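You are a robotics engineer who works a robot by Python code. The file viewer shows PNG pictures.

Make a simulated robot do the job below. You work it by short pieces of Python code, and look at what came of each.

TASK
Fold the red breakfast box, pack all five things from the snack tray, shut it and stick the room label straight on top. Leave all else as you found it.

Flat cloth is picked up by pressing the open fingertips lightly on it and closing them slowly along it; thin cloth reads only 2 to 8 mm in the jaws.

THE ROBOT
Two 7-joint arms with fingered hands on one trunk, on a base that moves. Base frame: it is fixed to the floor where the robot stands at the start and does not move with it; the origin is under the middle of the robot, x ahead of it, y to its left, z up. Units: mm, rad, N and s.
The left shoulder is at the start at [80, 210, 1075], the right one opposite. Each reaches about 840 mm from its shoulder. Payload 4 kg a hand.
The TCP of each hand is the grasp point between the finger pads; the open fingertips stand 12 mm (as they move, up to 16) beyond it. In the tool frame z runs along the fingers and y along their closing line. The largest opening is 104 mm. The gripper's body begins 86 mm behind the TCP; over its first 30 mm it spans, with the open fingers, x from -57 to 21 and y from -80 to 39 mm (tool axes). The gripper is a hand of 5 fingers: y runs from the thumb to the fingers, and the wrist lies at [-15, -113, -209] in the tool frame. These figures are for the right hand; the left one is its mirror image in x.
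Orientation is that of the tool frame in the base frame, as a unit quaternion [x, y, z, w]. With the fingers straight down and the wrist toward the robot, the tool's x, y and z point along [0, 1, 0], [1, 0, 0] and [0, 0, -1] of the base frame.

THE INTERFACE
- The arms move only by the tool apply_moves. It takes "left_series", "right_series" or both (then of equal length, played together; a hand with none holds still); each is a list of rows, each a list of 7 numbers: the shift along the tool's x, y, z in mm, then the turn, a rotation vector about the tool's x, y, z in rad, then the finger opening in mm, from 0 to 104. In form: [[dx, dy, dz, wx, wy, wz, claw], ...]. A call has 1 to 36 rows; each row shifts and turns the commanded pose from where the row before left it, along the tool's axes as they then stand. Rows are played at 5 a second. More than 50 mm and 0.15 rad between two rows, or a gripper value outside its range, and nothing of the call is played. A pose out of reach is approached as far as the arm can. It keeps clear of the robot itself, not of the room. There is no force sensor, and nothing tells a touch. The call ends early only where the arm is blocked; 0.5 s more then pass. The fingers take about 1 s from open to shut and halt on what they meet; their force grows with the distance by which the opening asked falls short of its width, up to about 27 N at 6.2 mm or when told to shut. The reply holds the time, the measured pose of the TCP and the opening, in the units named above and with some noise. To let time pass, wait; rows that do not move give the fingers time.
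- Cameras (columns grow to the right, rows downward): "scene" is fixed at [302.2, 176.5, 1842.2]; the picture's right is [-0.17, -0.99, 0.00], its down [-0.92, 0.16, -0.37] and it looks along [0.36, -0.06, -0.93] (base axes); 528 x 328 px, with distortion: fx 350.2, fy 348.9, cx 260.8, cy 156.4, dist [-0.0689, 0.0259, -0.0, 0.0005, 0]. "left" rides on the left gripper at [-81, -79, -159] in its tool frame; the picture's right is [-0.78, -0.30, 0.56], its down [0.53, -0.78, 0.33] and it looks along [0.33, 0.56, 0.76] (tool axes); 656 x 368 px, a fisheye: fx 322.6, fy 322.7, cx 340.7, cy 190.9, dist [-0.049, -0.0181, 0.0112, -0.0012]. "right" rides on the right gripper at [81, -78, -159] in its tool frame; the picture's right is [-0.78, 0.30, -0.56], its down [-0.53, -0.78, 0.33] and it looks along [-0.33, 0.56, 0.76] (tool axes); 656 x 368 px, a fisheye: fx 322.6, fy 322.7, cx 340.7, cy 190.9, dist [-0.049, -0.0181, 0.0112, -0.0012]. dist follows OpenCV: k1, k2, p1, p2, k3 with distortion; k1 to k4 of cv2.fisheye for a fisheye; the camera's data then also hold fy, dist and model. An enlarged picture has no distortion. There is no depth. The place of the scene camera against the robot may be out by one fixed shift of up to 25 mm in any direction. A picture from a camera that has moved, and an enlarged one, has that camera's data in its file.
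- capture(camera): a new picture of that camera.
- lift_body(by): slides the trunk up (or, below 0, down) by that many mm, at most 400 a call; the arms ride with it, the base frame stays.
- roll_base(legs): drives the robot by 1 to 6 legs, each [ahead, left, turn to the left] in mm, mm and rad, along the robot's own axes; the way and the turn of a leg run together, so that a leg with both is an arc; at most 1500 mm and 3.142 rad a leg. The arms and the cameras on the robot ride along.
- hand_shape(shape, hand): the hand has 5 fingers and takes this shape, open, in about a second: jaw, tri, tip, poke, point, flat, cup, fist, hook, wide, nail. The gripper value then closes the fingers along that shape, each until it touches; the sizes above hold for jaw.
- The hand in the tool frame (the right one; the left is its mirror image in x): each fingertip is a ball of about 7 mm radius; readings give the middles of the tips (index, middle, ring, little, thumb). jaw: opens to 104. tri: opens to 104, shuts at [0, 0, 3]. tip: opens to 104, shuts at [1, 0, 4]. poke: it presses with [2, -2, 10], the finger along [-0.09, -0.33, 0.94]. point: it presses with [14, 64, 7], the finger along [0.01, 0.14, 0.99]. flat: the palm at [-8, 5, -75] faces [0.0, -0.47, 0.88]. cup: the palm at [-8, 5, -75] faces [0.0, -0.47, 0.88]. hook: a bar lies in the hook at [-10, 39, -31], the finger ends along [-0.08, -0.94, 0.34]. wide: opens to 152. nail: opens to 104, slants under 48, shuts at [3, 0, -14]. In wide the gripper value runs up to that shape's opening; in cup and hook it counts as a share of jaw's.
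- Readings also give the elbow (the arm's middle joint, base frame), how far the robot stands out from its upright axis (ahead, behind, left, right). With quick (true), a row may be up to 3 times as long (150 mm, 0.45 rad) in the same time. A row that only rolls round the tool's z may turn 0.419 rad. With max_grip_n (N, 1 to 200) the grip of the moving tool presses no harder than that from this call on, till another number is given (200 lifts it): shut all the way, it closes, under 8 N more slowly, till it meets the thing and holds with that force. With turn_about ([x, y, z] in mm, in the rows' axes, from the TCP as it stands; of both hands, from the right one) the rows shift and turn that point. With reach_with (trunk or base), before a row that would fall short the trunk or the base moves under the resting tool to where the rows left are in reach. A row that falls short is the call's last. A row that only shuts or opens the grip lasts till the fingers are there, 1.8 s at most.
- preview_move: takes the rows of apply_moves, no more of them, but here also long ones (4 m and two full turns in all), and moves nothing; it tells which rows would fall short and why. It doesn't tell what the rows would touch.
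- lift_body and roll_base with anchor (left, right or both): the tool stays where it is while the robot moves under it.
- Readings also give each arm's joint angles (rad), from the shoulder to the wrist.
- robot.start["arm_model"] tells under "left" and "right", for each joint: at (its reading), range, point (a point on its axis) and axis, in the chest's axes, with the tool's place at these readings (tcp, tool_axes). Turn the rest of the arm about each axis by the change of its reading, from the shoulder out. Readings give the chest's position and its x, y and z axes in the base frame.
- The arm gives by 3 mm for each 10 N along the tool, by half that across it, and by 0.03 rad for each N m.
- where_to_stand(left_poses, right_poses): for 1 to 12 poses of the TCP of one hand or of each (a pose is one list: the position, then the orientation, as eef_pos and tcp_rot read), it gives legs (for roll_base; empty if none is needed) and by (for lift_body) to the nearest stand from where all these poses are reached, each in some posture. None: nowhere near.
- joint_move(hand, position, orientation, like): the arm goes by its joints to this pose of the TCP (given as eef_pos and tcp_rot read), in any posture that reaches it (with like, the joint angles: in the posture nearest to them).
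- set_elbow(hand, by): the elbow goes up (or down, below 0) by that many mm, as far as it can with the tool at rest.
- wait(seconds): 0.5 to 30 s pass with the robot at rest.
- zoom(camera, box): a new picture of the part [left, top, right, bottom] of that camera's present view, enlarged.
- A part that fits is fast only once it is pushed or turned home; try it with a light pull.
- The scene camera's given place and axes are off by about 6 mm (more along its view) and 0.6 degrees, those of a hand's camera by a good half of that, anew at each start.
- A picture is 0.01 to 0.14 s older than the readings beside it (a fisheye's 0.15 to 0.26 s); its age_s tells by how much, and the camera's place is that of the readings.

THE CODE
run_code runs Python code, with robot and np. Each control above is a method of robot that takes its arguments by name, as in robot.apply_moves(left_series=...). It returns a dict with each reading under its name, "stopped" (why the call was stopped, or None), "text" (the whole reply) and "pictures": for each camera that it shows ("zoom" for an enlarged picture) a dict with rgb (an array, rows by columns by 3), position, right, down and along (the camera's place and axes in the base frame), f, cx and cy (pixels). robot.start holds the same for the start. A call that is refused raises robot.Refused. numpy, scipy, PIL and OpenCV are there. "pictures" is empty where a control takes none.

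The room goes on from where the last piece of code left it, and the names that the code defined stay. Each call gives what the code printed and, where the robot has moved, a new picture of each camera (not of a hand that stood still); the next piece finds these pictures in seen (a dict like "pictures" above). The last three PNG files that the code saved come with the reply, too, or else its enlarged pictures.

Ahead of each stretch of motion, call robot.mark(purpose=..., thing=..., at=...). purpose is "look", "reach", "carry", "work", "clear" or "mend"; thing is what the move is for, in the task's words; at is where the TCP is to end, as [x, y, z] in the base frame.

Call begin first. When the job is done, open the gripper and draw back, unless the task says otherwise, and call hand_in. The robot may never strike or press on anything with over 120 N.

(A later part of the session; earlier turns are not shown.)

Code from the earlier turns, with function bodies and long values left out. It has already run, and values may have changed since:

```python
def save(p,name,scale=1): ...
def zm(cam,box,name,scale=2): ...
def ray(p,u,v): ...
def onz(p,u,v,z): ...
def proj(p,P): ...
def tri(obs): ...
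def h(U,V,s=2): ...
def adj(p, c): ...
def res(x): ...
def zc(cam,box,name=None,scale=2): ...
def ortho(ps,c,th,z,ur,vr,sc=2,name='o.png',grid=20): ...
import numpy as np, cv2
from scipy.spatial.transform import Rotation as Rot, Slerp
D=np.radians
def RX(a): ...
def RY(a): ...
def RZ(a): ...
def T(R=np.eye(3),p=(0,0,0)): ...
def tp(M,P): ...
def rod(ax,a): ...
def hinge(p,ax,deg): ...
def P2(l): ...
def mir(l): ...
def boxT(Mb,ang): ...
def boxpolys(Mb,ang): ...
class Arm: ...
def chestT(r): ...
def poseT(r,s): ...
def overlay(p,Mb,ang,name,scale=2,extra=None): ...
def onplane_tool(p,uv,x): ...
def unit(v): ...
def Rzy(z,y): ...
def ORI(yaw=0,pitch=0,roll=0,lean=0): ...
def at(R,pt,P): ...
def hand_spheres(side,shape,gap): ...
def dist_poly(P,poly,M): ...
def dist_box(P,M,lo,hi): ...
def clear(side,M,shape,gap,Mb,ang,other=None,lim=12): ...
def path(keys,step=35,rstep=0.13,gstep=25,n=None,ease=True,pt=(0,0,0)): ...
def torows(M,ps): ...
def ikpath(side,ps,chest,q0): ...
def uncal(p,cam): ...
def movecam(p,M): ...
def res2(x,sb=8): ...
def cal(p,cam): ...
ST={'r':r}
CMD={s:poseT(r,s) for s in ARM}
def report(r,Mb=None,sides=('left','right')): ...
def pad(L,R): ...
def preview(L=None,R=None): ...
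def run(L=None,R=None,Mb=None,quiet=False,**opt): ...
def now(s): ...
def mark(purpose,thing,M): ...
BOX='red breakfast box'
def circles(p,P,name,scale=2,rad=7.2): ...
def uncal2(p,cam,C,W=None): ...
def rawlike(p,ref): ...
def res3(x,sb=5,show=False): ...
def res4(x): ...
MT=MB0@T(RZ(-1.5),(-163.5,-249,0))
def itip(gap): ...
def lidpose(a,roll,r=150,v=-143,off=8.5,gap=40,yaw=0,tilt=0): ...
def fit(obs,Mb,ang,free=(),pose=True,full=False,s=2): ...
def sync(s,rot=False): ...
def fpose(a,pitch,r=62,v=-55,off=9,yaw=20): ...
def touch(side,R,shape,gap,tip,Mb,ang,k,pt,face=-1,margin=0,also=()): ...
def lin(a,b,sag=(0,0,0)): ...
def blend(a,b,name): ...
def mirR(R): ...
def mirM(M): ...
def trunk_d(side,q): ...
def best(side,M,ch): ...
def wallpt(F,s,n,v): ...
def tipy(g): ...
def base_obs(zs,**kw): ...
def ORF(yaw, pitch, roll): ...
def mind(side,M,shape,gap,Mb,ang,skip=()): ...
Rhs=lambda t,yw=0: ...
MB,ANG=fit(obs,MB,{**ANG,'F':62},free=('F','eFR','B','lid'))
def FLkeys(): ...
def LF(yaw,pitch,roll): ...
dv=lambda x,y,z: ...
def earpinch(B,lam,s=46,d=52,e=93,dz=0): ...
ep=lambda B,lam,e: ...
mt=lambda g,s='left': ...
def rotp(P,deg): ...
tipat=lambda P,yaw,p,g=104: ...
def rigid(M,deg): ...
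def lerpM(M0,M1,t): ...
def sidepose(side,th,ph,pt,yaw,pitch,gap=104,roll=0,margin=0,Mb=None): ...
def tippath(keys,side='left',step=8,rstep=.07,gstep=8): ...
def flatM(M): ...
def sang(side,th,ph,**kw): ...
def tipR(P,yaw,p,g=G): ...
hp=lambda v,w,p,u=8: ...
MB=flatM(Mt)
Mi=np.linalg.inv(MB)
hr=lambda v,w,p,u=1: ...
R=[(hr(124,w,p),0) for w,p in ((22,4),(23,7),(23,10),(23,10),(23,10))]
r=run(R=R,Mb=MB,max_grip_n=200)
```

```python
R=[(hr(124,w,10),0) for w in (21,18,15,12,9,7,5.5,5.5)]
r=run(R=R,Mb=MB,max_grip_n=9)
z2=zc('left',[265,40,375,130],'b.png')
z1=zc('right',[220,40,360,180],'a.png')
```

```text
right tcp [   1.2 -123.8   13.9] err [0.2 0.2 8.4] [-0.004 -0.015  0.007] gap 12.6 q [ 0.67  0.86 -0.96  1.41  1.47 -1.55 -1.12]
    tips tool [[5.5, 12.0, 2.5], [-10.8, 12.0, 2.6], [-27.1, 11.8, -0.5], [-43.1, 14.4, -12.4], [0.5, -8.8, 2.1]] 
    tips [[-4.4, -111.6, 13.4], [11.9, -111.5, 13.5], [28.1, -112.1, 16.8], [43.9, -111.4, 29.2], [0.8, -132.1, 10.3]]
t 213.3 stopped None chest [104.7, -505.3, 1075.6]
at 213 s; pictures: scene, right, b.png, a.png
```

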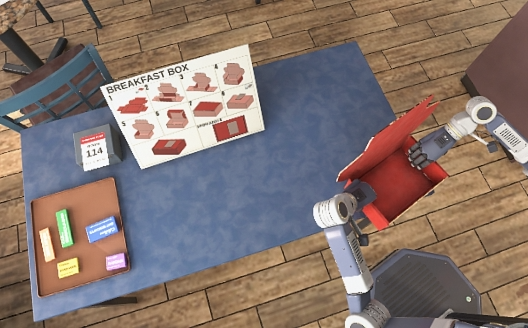

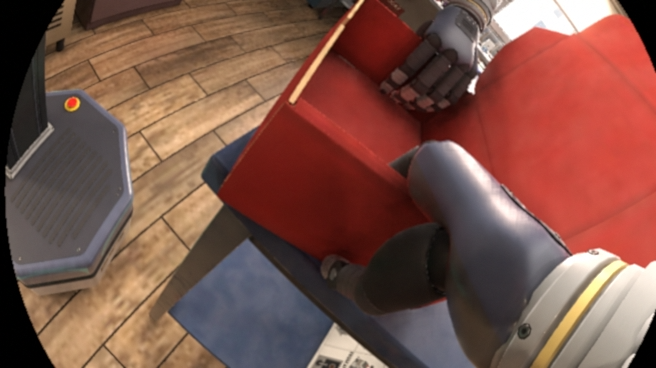

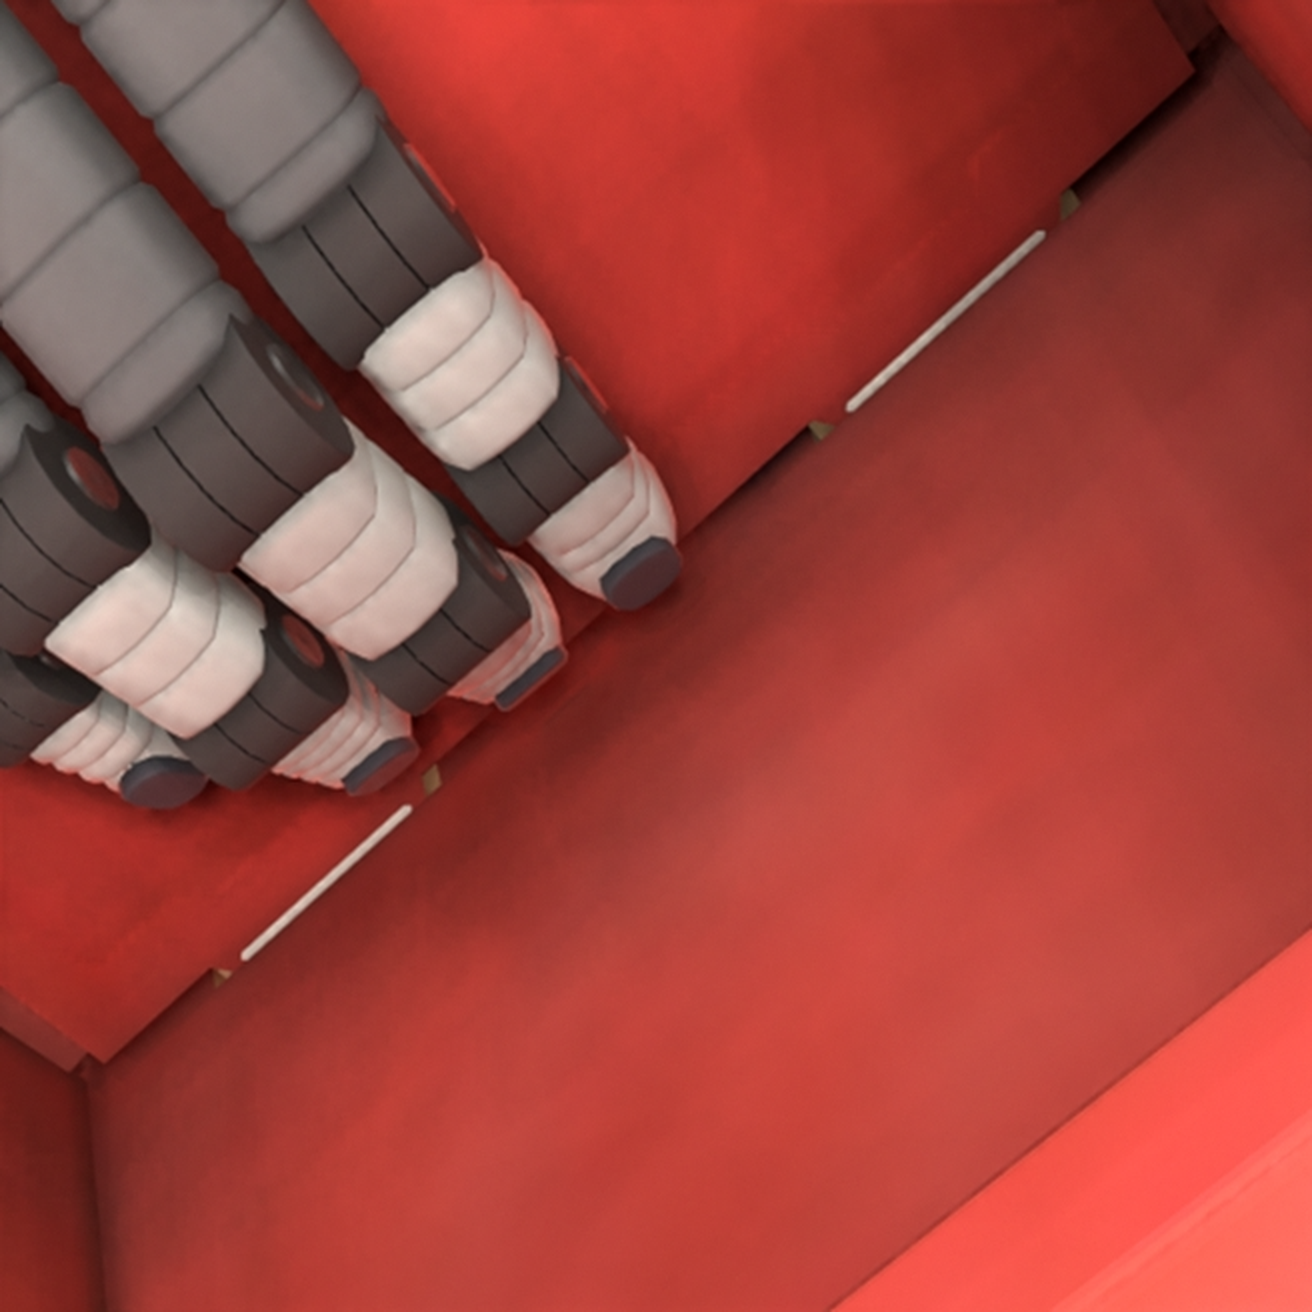

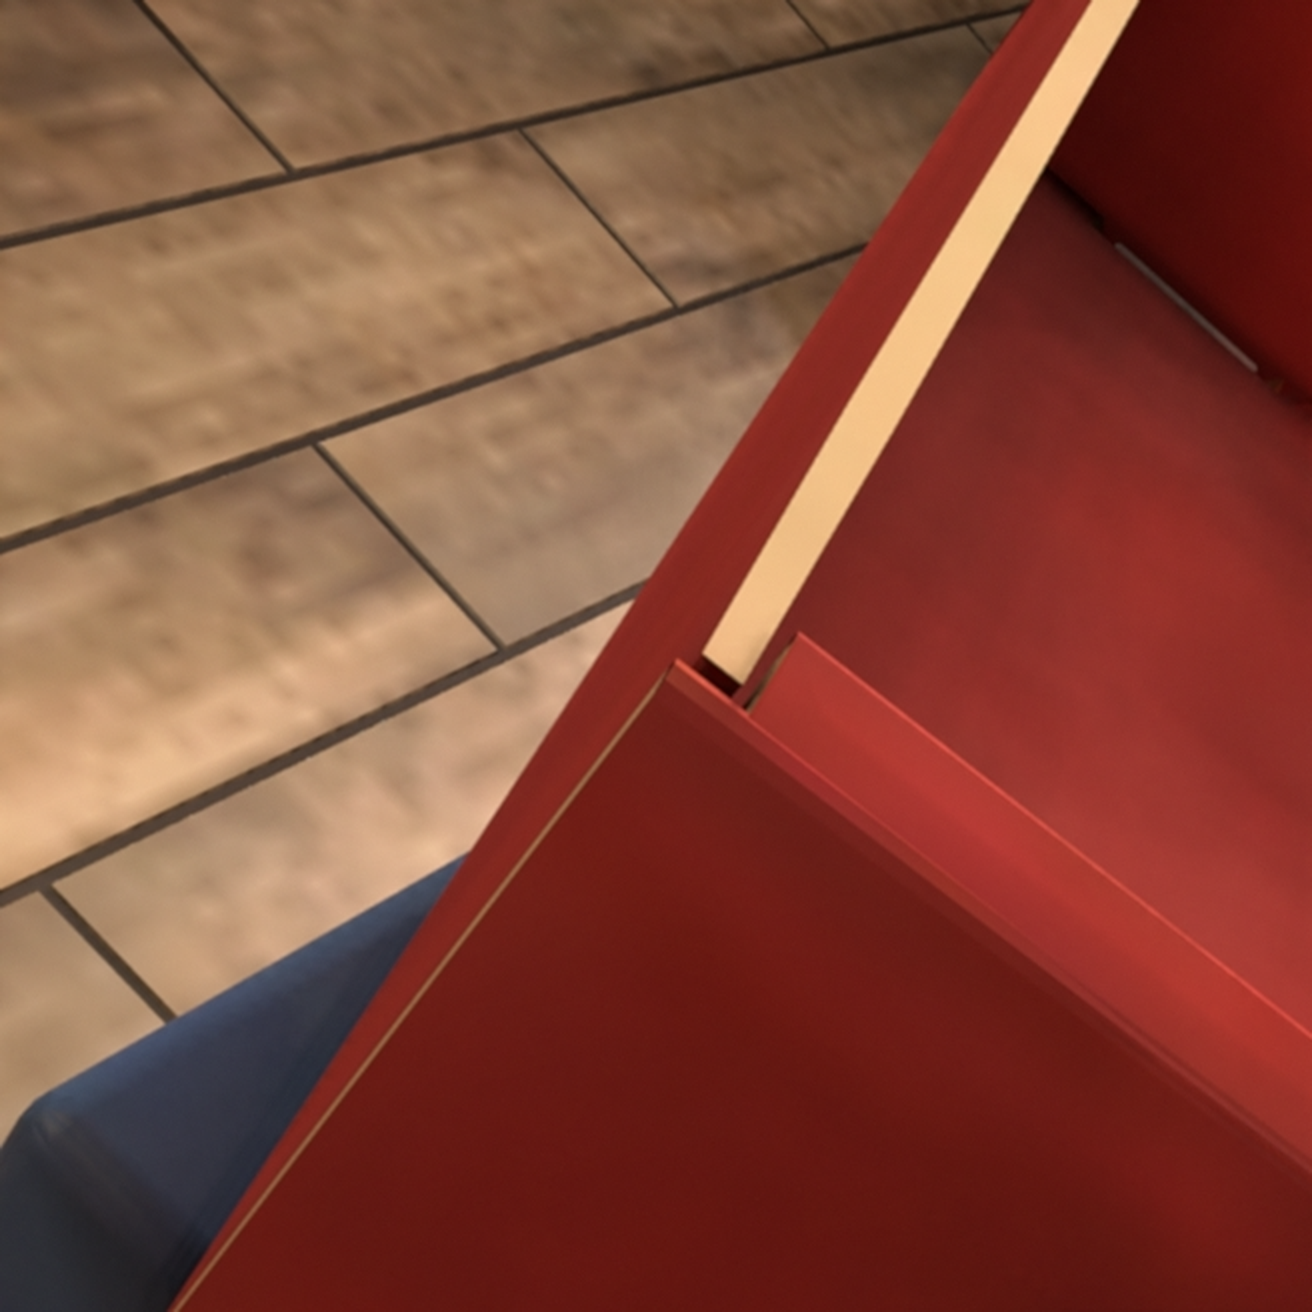

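```python
ANG.update(oR=90,sR=90,iR=90,eFR=90,eBR=90)
print(r['text'])
Ti=np.linalg.inv(MT);yaw=lambda M: np.degrees(np.arctan2(M[1,0],M[0,0]))
bx,by,hd=r['robot x, y, heading'];MR=T(RZ(np.degrees(hd)),(bx,by,0))
print((np.linalg.inv(MR)@MB).round(2),yaw(MB),yaw(MT),tp(Ti,(bx,by,0)))
zt=zc('scene',[0,110,200,310],'a.png')
for P in [(799,68,780),(768,541,780),(847,571.5,855),(838.5,646.5,855)]: print(tp(Ti,P).round(0))
I=ortho([zt],MT[:2,3],D(yaw(MT)),790,(-20,520),(850,1300),sc=2.2,name='b.png',grid=50)
```

```text
time_s: 213.3
left_eef_pos: [501.1, -171.9, 794.7]
left_tcp_rot: [0.974, 0.21, 0.021, 0.083]
left_finger_gap: 3.3
left_shape: jaw
left_fingertips: [[-5.7, 7.3, 3.9], [11.4, 8.5, 2.7], [27.8, 9.1, -1.5], [43.5, 15.1, -13.0], [0.4, -11.1, 2.1]]
left_joint angles: [0.668, 0.848, -0.833, 1.323, 1.428, -1.655, -1.197]
left_elbow: [179.5, -83.7, 864.7]
right_eef_pos: [588.5, -401.5, 793.9]
right_tcp_rot: [-0.215, 0.973, 0.085, -0.011]
right_finger_gap: 12.6
right_shape: jaw
right_fingertips: [[5.5, 12.0, 2.5], [-10.8, 12.0, 2.6], [-27.1, 11.8, -0.5], [-43.1, 14.4, -12.4], [0.5, -8.8, 2.1]]
right_joint angles: [0.667, 0.859, -0.96, 1.407, 1.466, -1.552, -1.115]
right_elbow: [470.0, -732.3, 872.6]
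right joints allow a turn about the tool's z of: [2.443, -2.094]
trunk travel left (down, up): [-450.0, 390.0]
robot x, y, heading: [104.9, -507.8, 0.423]
stands out: [561.0, 270.0, 424.0, 431.0]
chest position: [104.7, -505.3, 1075.6]
chest axes: [[0.9136, 0.4066, -0.0003], [-0.4066, 0.9136, 0.0], [0.0003, 0.0002, 1.0]]
[[  1.    -0.     0.   483.02]
 [  0.     1.     0.    22.24]
 [  0.     0.     1.   780.  ]
 [  0.     0.     0.     1.  ]] 24.4347612030246 7.587722715789439 [-392.38184394  -33.606776   -780.        ]
[372. 445.   0.]
[403. 918.   0.]
[486. 938.  75.]
[ 487. 1014.   75.]
at 213 s; pictures: a.png, b.png
```

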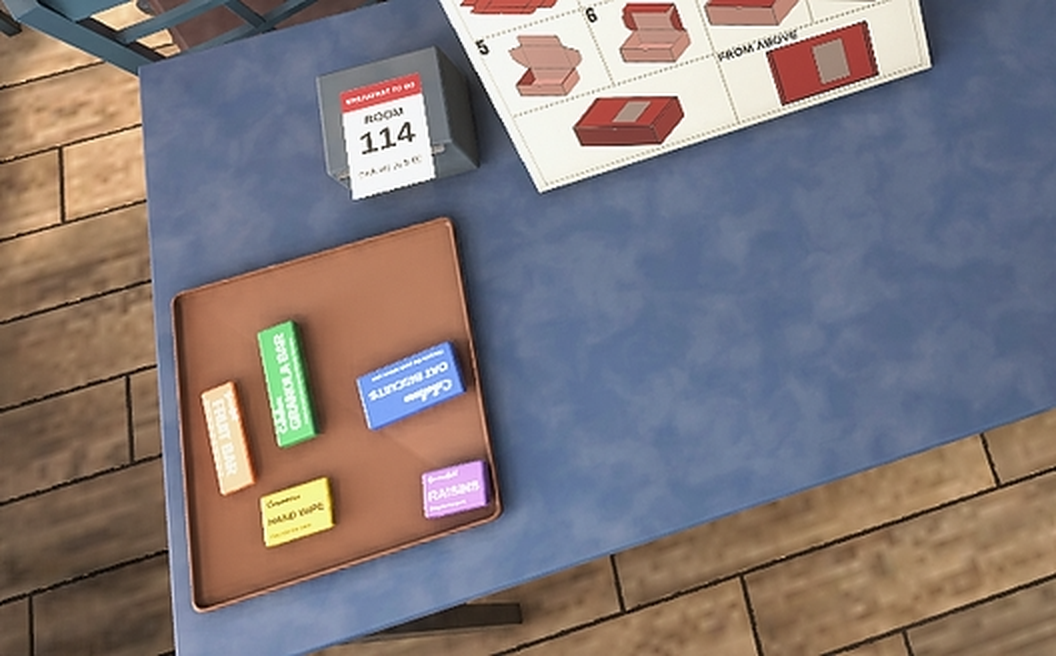

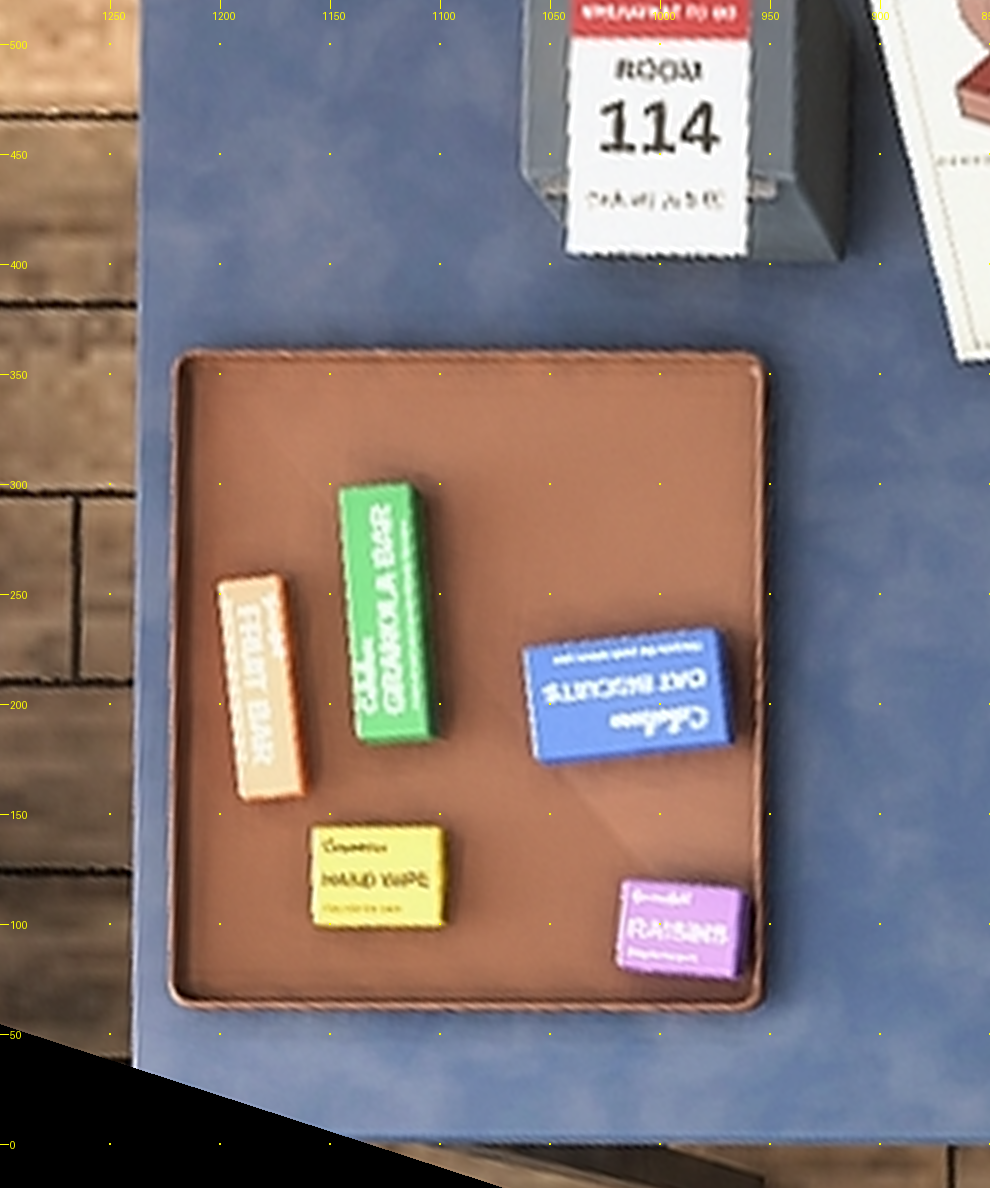

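```python
ch0=np.linalg.inv(MR)@chestT(r)
def stand(a,b): return MT@T(p=(a,b,-780))@ch0
TP={'fruit':T(ORI(-84.5,5),(200,1181,16)),'gran':T(ORI(-85,5),(235,1125,16)),'bisc':T(ORI(5,0),(204,1008,16)),'wipe':T(ORI(0,0),(122,1124,14)),'rais':T(ORI(-3,0),(98,985,22)),'label':T(ORI(0,60),(392,972,75))}
for a_,b_ in((-368,700),(-368,740),(-368,780)):
    c=stand(a_,b_);print(a_,b_,{k:best('left',MT@M,c) for k,M in TP.items()})
    Mb=MT@T(p=(115,722,0))
    print('   box',[best('left',Mb@M,c) for M in (T(ORI(-90,0),(-10,60,20)),T(ORI(-90,0),(-10,-60,20)),T(ORI(0,5),(10,-50,20)),T(ORI(0,74),(-45,0,112)),T(Rzy((0,-1,0),(1,0,0)),(165,165,170)),T(Rzy((0,-1,0),(1,0,0)),(95,60,170)))],
      [best('right',Mb@M,c) for M in (T(Rzy((0,1,0),(1,0,0)),(165,-165,170)),T(Rzy((0,1,0),(1,0,0)),(95,-60,170)),T(ORI(0,30),(70,0,300)),T(ORI(0,40),(-70,0,130)))])
```

```text
-368 700 {'fruit': 'FAIL143', 'gran': 'FAIL137', 'bisc': '0.81', 'wipe': '0.55', 'rais': '0.57', 'label': '1.02'}
   box ['0.74', '0.83', '0.57', 'body', '0.85', '1.09'] ['0.94', '1.08', '0.35', 'body']
-368 740 {'fruit': 'FAIL70', 'gran': 'FAIL70', 'bisc': '0.82', 'wipe': '0.55', 'rais': '0.55', 'label': '1.05'}
   box ['0.77', '0.85', '0.56', 'body', '0.94', '1.07'] ['0.84', '1.10', '0.37', 'body']
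-368 780 {'fruit': '0.18', 'gran': '0.10', 'bisc': '0.79', 'wipe': '0.55', 'rais': '0.53', 'label': '1.06'}
   box ['0.80', '0.88', '0.56', 'body', '1.04', '1.06'] ['0.75', '1.04', '0.40', 'body']
at 213 s; pictures: none, as the robot has not moved
```

```python
import inspect
ps=cal(robot.capture(camera='scene')['pictures']['scene'],'scene')
pl=cal(robot.capture(camera='left')['pictures']['left'],'left')
pr=cal(robot.capture(camera='right')['pictures']['right'],'right')
overlay(ps,MB,ANG,'s.png',scale=3)
overlay(pl,MB,ANG,'l.png')
overlay(pr,MB,ANG,'r.png')
print(ST['r']['text'])
```

```text
time_s: 213.3
left_eef_pos: [501.1, -171.9, 794.7]
left_tcp_rot: [0.974, 0.21, 0.021, 0.083]
left_finger_gap: 3.3
left_shape: jaw
left_fingertips: [[-5.7, 7.3, 3.9], [11.4, 8.5, 2.7], [27.8, 9.1, -1.5], [43.5, 15.1, -13.0], [0.4, -11.1, 2.1]]
left_joint angles: [0.668, 0.848, -0.833, 1.323, 1.428, -1.655, -1.197]
left_elbow: [179.5, -83.7, 864.7]
right_eef_pos: [588.5, -401.5, 793.9]
right_tcp_rot: [-0.215, 0.973, 0.085, -0.011]
right_finger_gap: 12.6
right_shape: jaw
right_fingertips: [[5.5, 12.0, 2.5], [-10.8, 12.0, 2.6], [-27.1, 11.8, -0.5], [-43.1, 14.4, -12.4], [0.5, -8.8, 2.1]]
right_joint angles: [0.667, 0.859, -0.96, 1.407, 1.466, -1.552, -1.115]
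right_elbow: [470.0, -732.3, 872.6]
right joints allow a turn about the tool's z of: [2.443, -2.094]
trunk travel left (down, up): [-450.0, 390.0]
robot x, y, heading: [104.9, -507.8, 0.423]
stands out: [561.0, 270.0, 424.0, 431.0]
chest position: [104.7, -505.3, 1075.6]
chest axes: [[0.9136, 0.4066, -0.0003], [-0.4066, 0.9136, 0.0], [0.0003, 0.0002, 1.0]]
at 213 s; pictures: s.png, l.png, r.png
```

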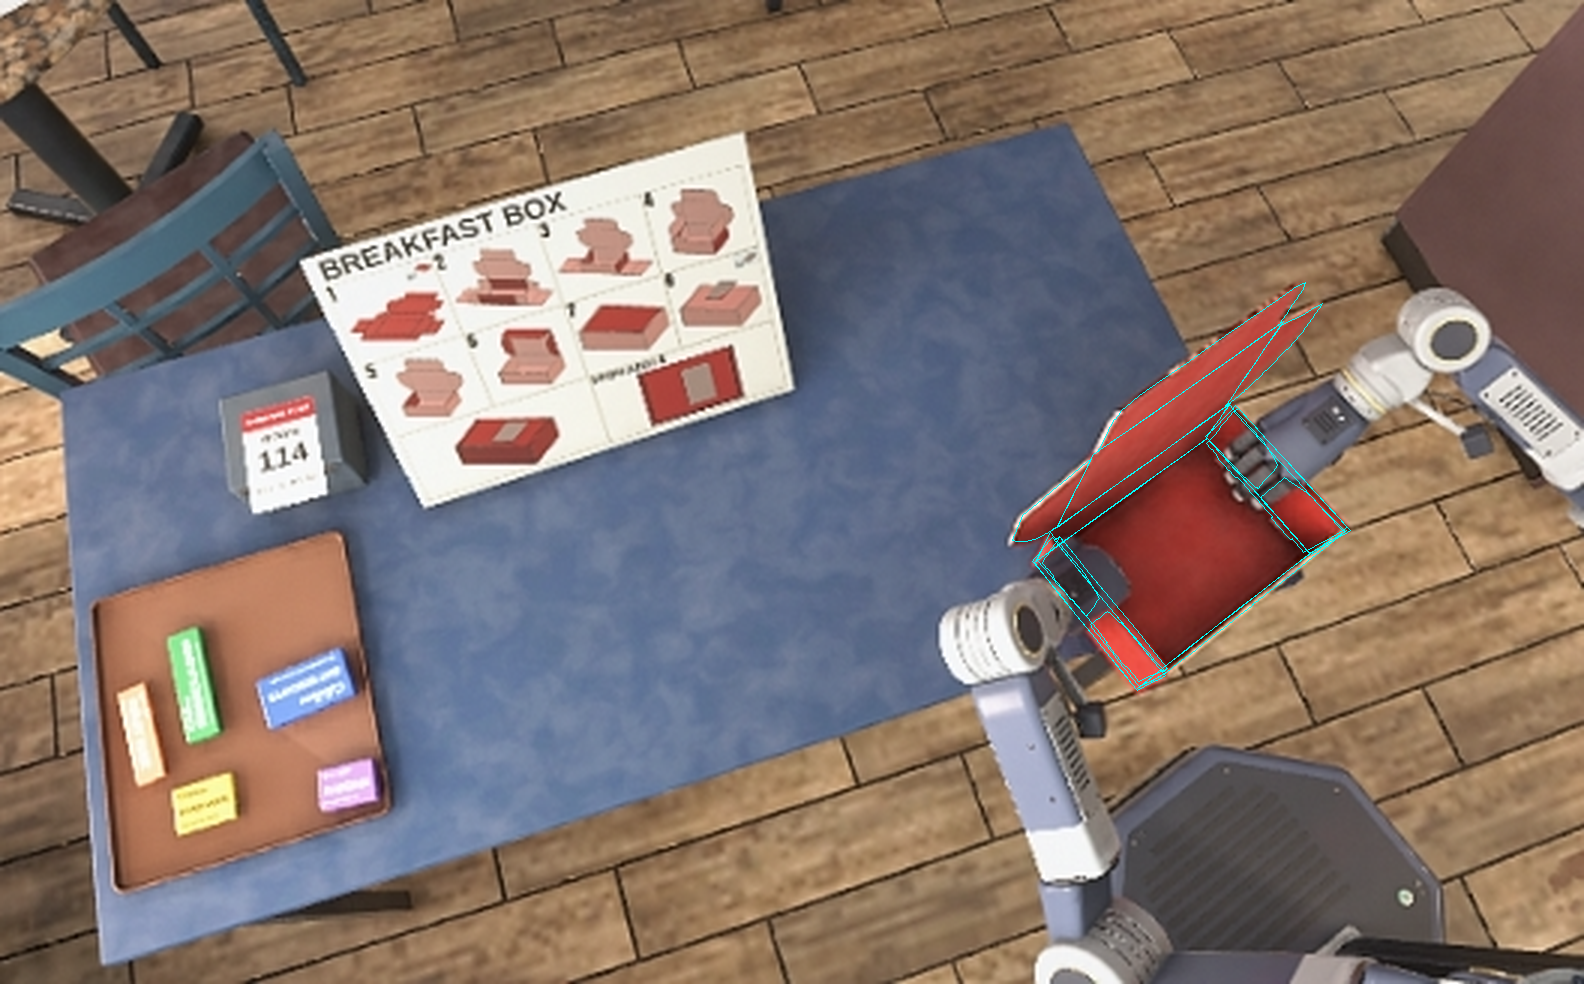

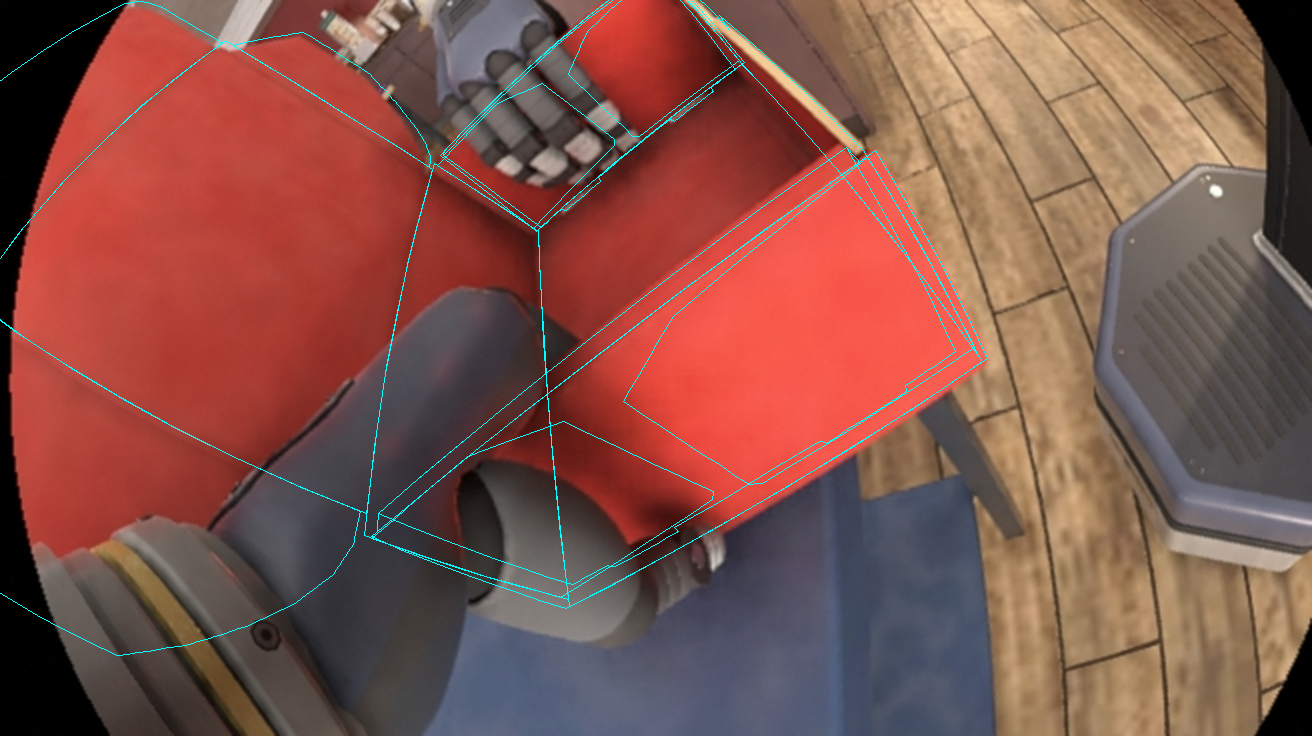

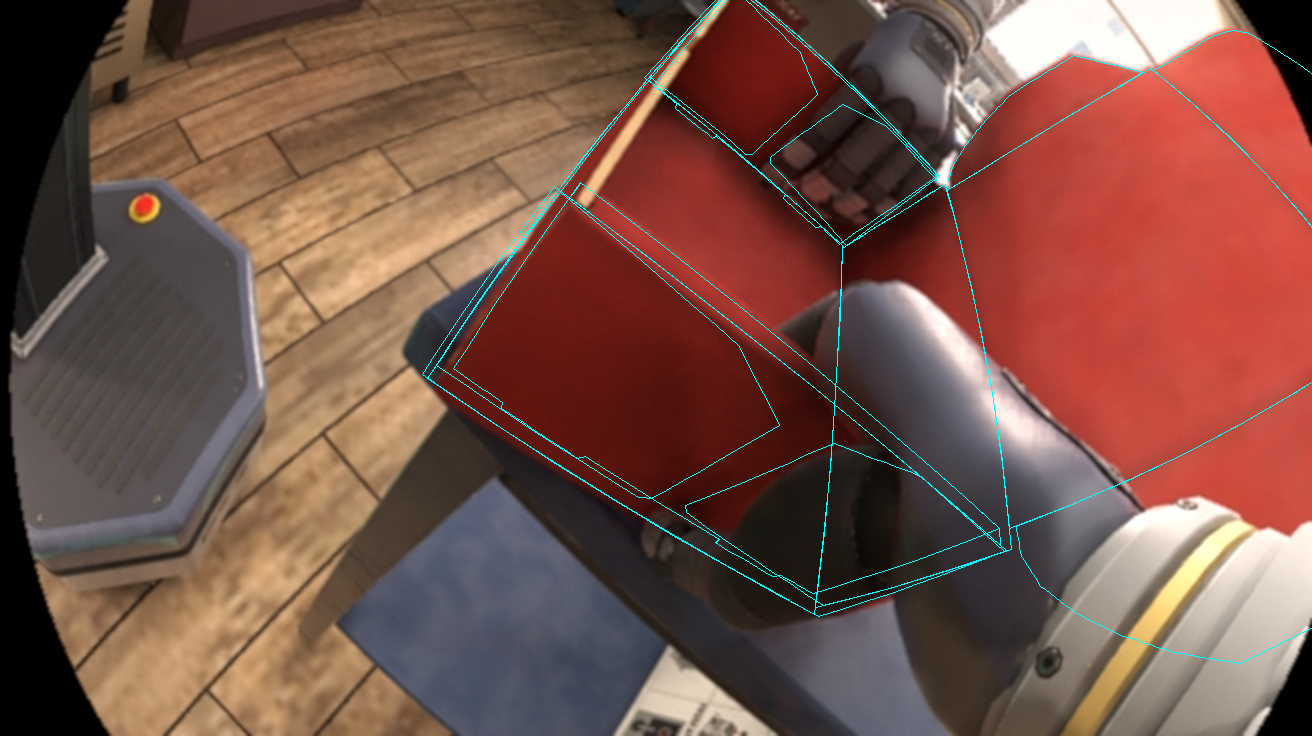

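```python
r=ST['r']
ML=poseT(r,'left');MRr=poseT(r,'right')
dl=ML[2,3]-CMD['left'][2,3];dr=MRr[2,3]-CMD['right'][2,3]
print(dl,dr)
up=lambda M,z:T(p=(0,0,z))@M
L=[(up(CMD['left'],dl+z),0) for z in (0,8,22,38,50)]
R=[(up(CMD['right'],dr+z),0) for z in (0,8,22,38,50)]
preview(L=L,R=R)
goal=MT@T(p=(115,722,0))
mark('carry',BOX,goal@Mi@ML)
REL={'left':Mi@up(CMD['left'],dl),'right':Mi@up(CMD['right'],dr)}
r=run(L=L,R=R,Mb=MB)
MBup=up(MB,50)
ps=cal(robot.capture(camera='scene')['pictures']['scene'],'scene')
pl=cal(robot.capture(camera='left')['pictures']['left'],'left')
pr=cal(robot.capture(camera='right')['pictures']['right'],'right')
overlay(ps,MBup,ANG,'s.png',scale=3)
overlay(pl,MBup,ANG,'l.png')
overlay(pr,MBup,ANG,'r.png')
```

```text
3.7000000000000455 8.399999999999977
5 rows: every row is in reach
left fingertips at the last pose, as now bent (base frame): [[499.0, -181.0, 841.0], [515.0, -175.0, 842.0], [530.0, -168.0, 846.0], [545.0, -166.0, 859.0], [497.0, -163.0, 840.0]]
right fingertips at the last pose, as now bent (base frame): [[578.0, -391.0, 844.0], [593.0, -384.0, 844.0], [608.0, -378.0, 847.0], [622.0, -372.0, 859.0], [591.0, -408.0, 841.0]]
left tcp [ 17.1 123.1  63.9] err [ 1.   0.2 -0.8] [ 0.005  0.002 -0.002] gap 3.2 q [ 0.66  0.95 -0.8   1.36  1.5  -1.71 -1.09]
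    tips tool [[-5.7, 7.3, 3.9], [11.4, 8.5, 2.7], [27.8, 9.1, -1.5], [43.5, 15.1, -13.0], [0.4, -11.1, 2.1]] 
    tips [[11.4, 115.2, 61.3], [28.5, 114.2, 62.7], [44.9, 114.3, 66.9], [60.6, 110.3, 79.2], [17.5, 133.7, 60.0]]
right tcp [   0.  -123.4   64.4] err [-1.   0.6  0.5] [-0.006  0.002  0.005] gap 12.1 q [ 0.65  0.96 -0.92  1.46  1.54 -1.61 -0.99]
    tips tool [[6.1, 11.2, 3.1], [-10.8, 12.0, 2.6], [-27.1, 11.8, -0.5], [-43.1, 14.4, -12.4], [-0.5, -9.9, 2.9]] 
    tips [[-6.1, -111.9, 63.2], [10.8, -111.1, 63.8], [27.1, -111.7, 66.8], [43.1, -111.1, 79.0], [0.6, -132.7, 59.9]]
t 214.8 stopped None chest [106.6, -503.4, 1075.8]
at 215 s; pictures: scene, right, left, s.png, l.png, r.png
```

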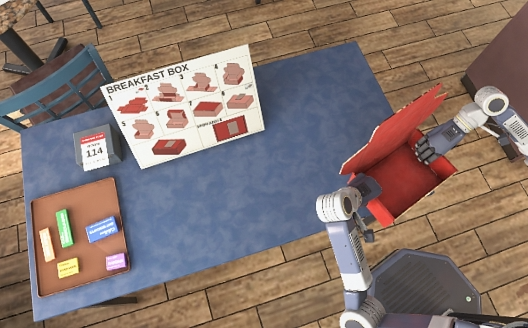

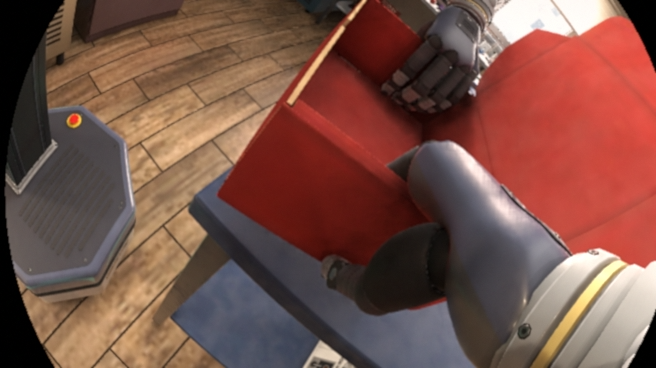

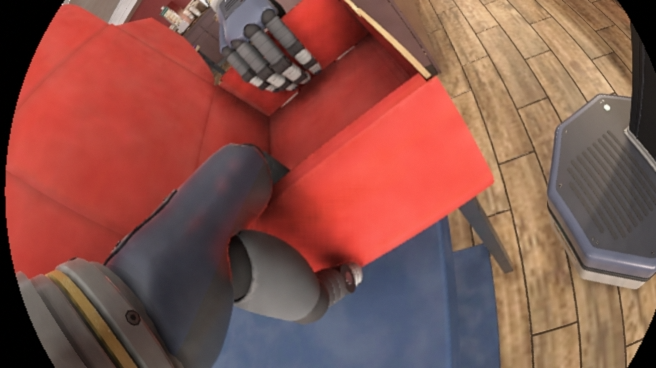

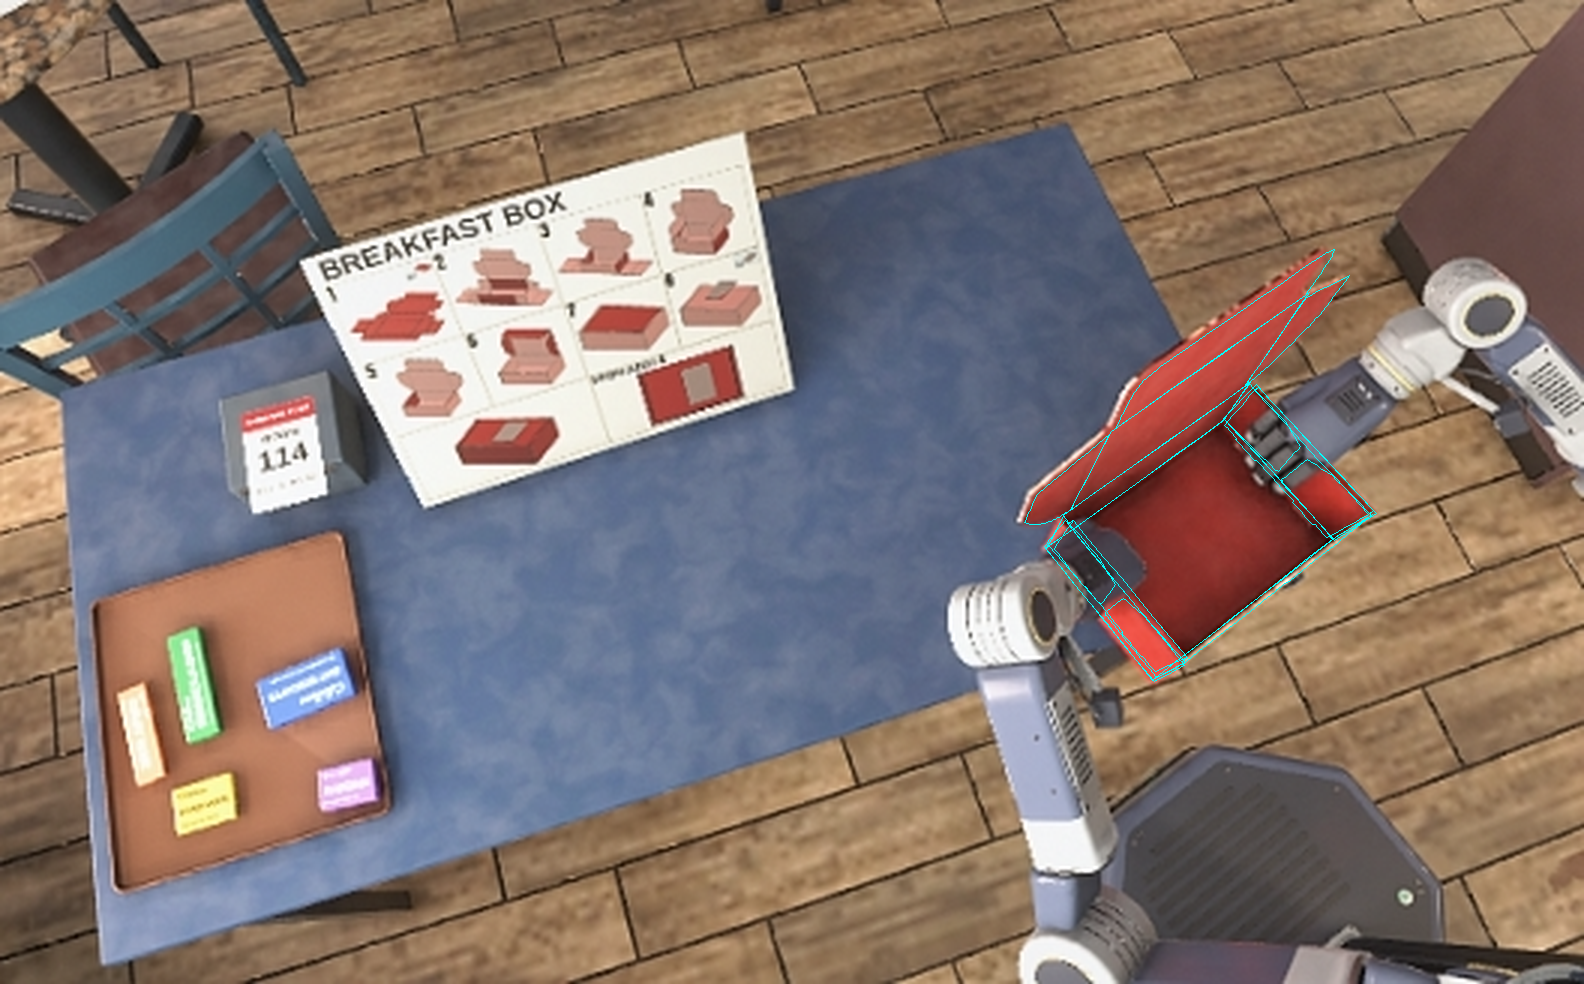

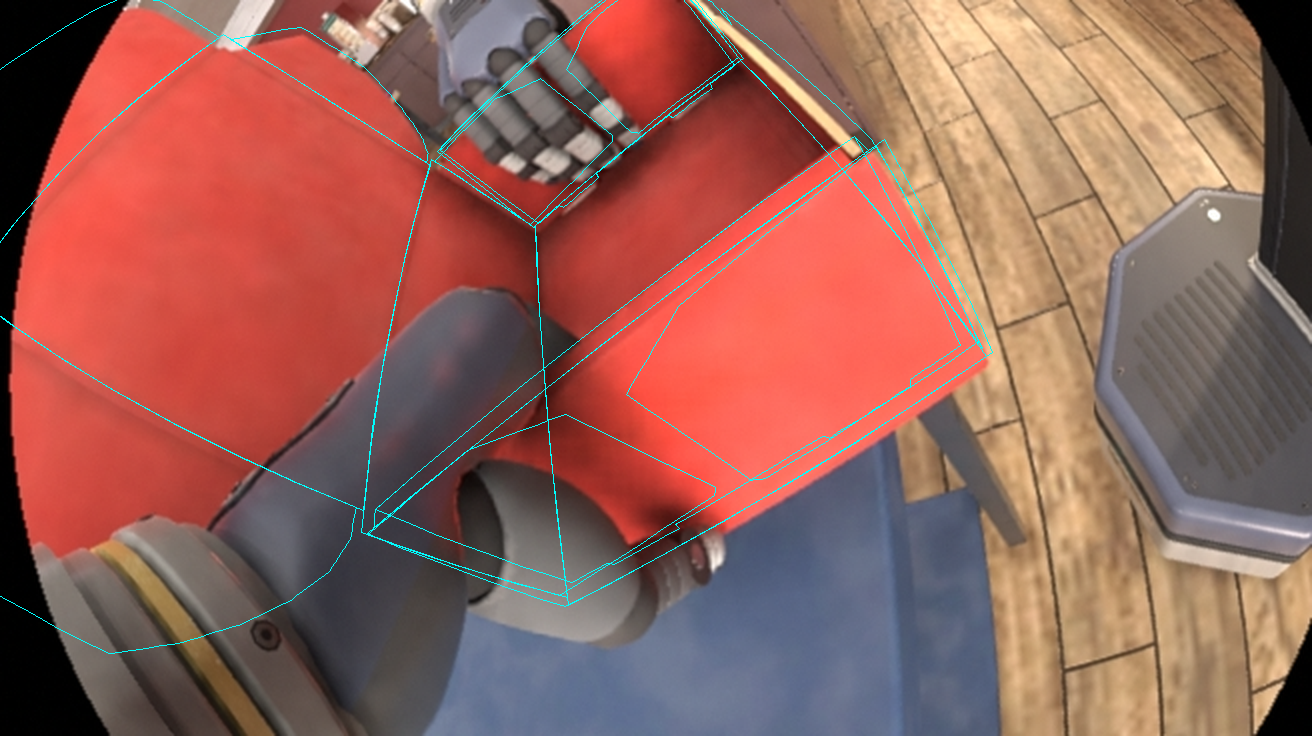

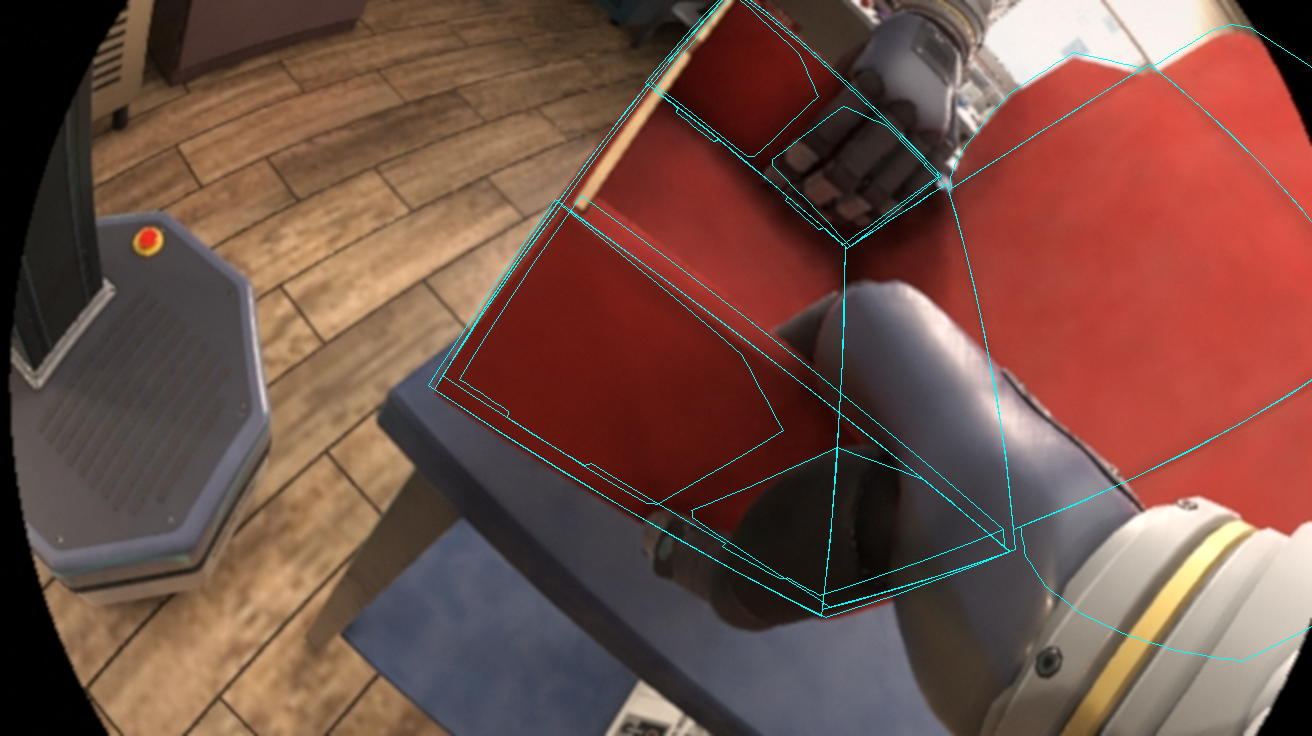

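```python
x,y,hd=ST['r']['robot x, y, heading']
G=tp(MT,(-368,790,0));th=np.radians(7.5)
dth=th-hd
d=RZ(-np.degrees(hd+dth/2))@np.array([G[0]-x,G[1]-y,0])
# arc length vs chord
k=(dth/2)/np.sin(dth/2)
leg=[float(d[0]*k),float(d[1]*k),float(dth)]
print(G,leg)
r=robot.roll_base(legs=[leg]);ST['r']=r
print(r['text'])
x,y,hd=r['robot x, y, heading'];print(tp(Ti,(x,y,780)),np.degrees(hd))
```

```text
[ 20.31602771 311.81463348 780.        ] [143.24941088831244, 814.4017141138479, -0.29210030610042526]
time_s: 219.3
left_eef_pos: [510.4, 505.0, 843.3]
left_tcp_rot: [0.995, 0.061, 0.004, 0.084]
left_finger_gap: 2.6
left_shape: jaw
left_fingertips: [[-5.7, 7.3, 3.9], [11.4, 7.9, 2.4], [26.6, 8.8, -0.5], [43.5, 15.1, -13.0], [0.3, -11.7, 3.3]]
left_joint angles: [0.656, 0.944, -0.803, 1.361, 1.496, -1.709, -1.089]
left_elbow: [241.9, 697.0, 891.8]
right_eef_pos: [521.9, 260.2, 845.0]
right_tcp_rot: [-0.064, 0.994, 0.085, -0.007]
right_finger_gap: 11.2
right_shape: jaw
right_fingertips: [[6.0, 12.7, 3.1], [-10.1, 12.1, 3.1], [-27.1, 11.8, -0.5], [-43.1, 14.4, -12.4], [0.1, -8.6, 1.2]]
right_joint angles: [0.653, 0.956, -0.918, 1.452, 1.538, -1.611, -0.991]
right_elbow: [329.2, -27.1, 893.0]
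trunk travel left (down, up): [-451.0, 389.0]
robot x, y, heading: [30.0, 302.5, 0.122]
stands out: [562.0, 270.0, 434.0, 441.0]
chest position: [32.8, 303.3, 1076.1]
chest axes: [[0.993, 0.1179, -0.0031], [-0.1179, 0.993, 0.0004], [0.0031, 0.0, 1.0]]
[-359.63076333  779.48821643    0.        ] 6.990085100596043
at 219 s; pictures: scene, right, left
```

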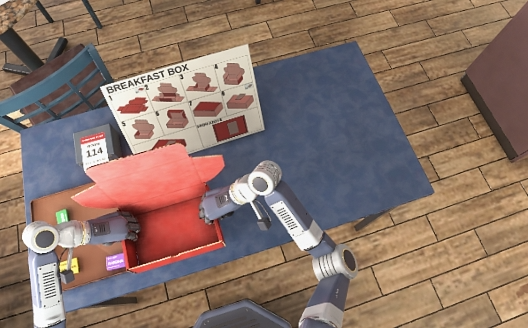

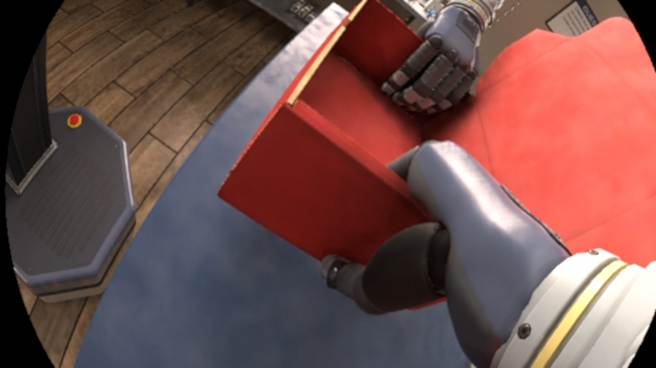

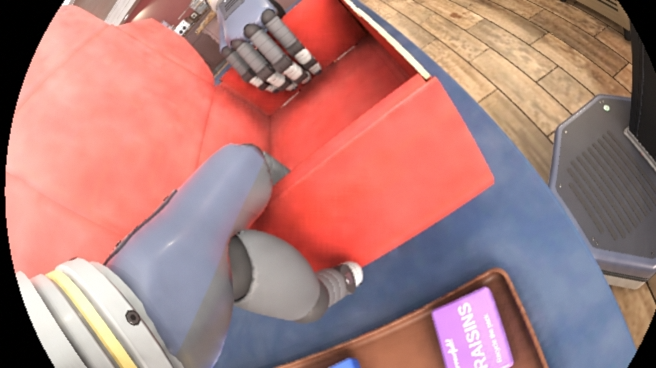

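```python
r=robot.capture(camera='left');pl0=cal(r['pictures']['left'],'left')
print([k for k in r.keys()][:30])
ps0=cal(robot.capture(camera='scene')['pictures']['scene'],'scene')
zl0=zc('left',[280,230,560,368],'zl.png')
if 'left_eef_pos' in r: ST['r']=r
old={s:CMD[s].copy() for s in CMD}
for s in CMD: sync(s,rot=True)
for s in CMD:
    Mb_=CMD[s]@np.linalg.inv(REL[s]);Q=Ti@Mb_
    print(s,Q[:3,3].round(1),Rot.from_matrix(Q[:3,:3]).as_rotvec(degrees=True).round(2))
MBl=CMD['left']@np.linalg.inv(REL['left']);MBr=CMD['right']@np.linalg.inv(REL['right'])
MBc=T(RZ((yaw(MBl)+yaw(MBr))/2),(MBl[:3,3]+MBr[:3,3])/2)
print(Ti@MBc)
overlay(ps0,MBc,ANG,'s.png',scale=3)
```

```text
['stopped', 'text', 'taken', 'pictures']
left [125.9 794.1  47.9] [ 0.36  0.13 -0.57]
right [121.8 796.6  50.6] [-0.21  0.17 -0.2 ]
[[ 9.99977376e-01  6.72666996e-03  0.00000000e+00  1.23840260e+02]
 [-6.72666996e-03  9.99977376e-01  0.00000000e+00  7.95350551e+02]
 [ 0.00000000e+00  0.00000000e+00  1.00000000e+00  4.92564677e+01]
 [ 0.00000000e+00  0.00000000e+00  0.00000000e+00  1.00000000e+00]]
at 219 s; pictures: zl.png, s.png
```

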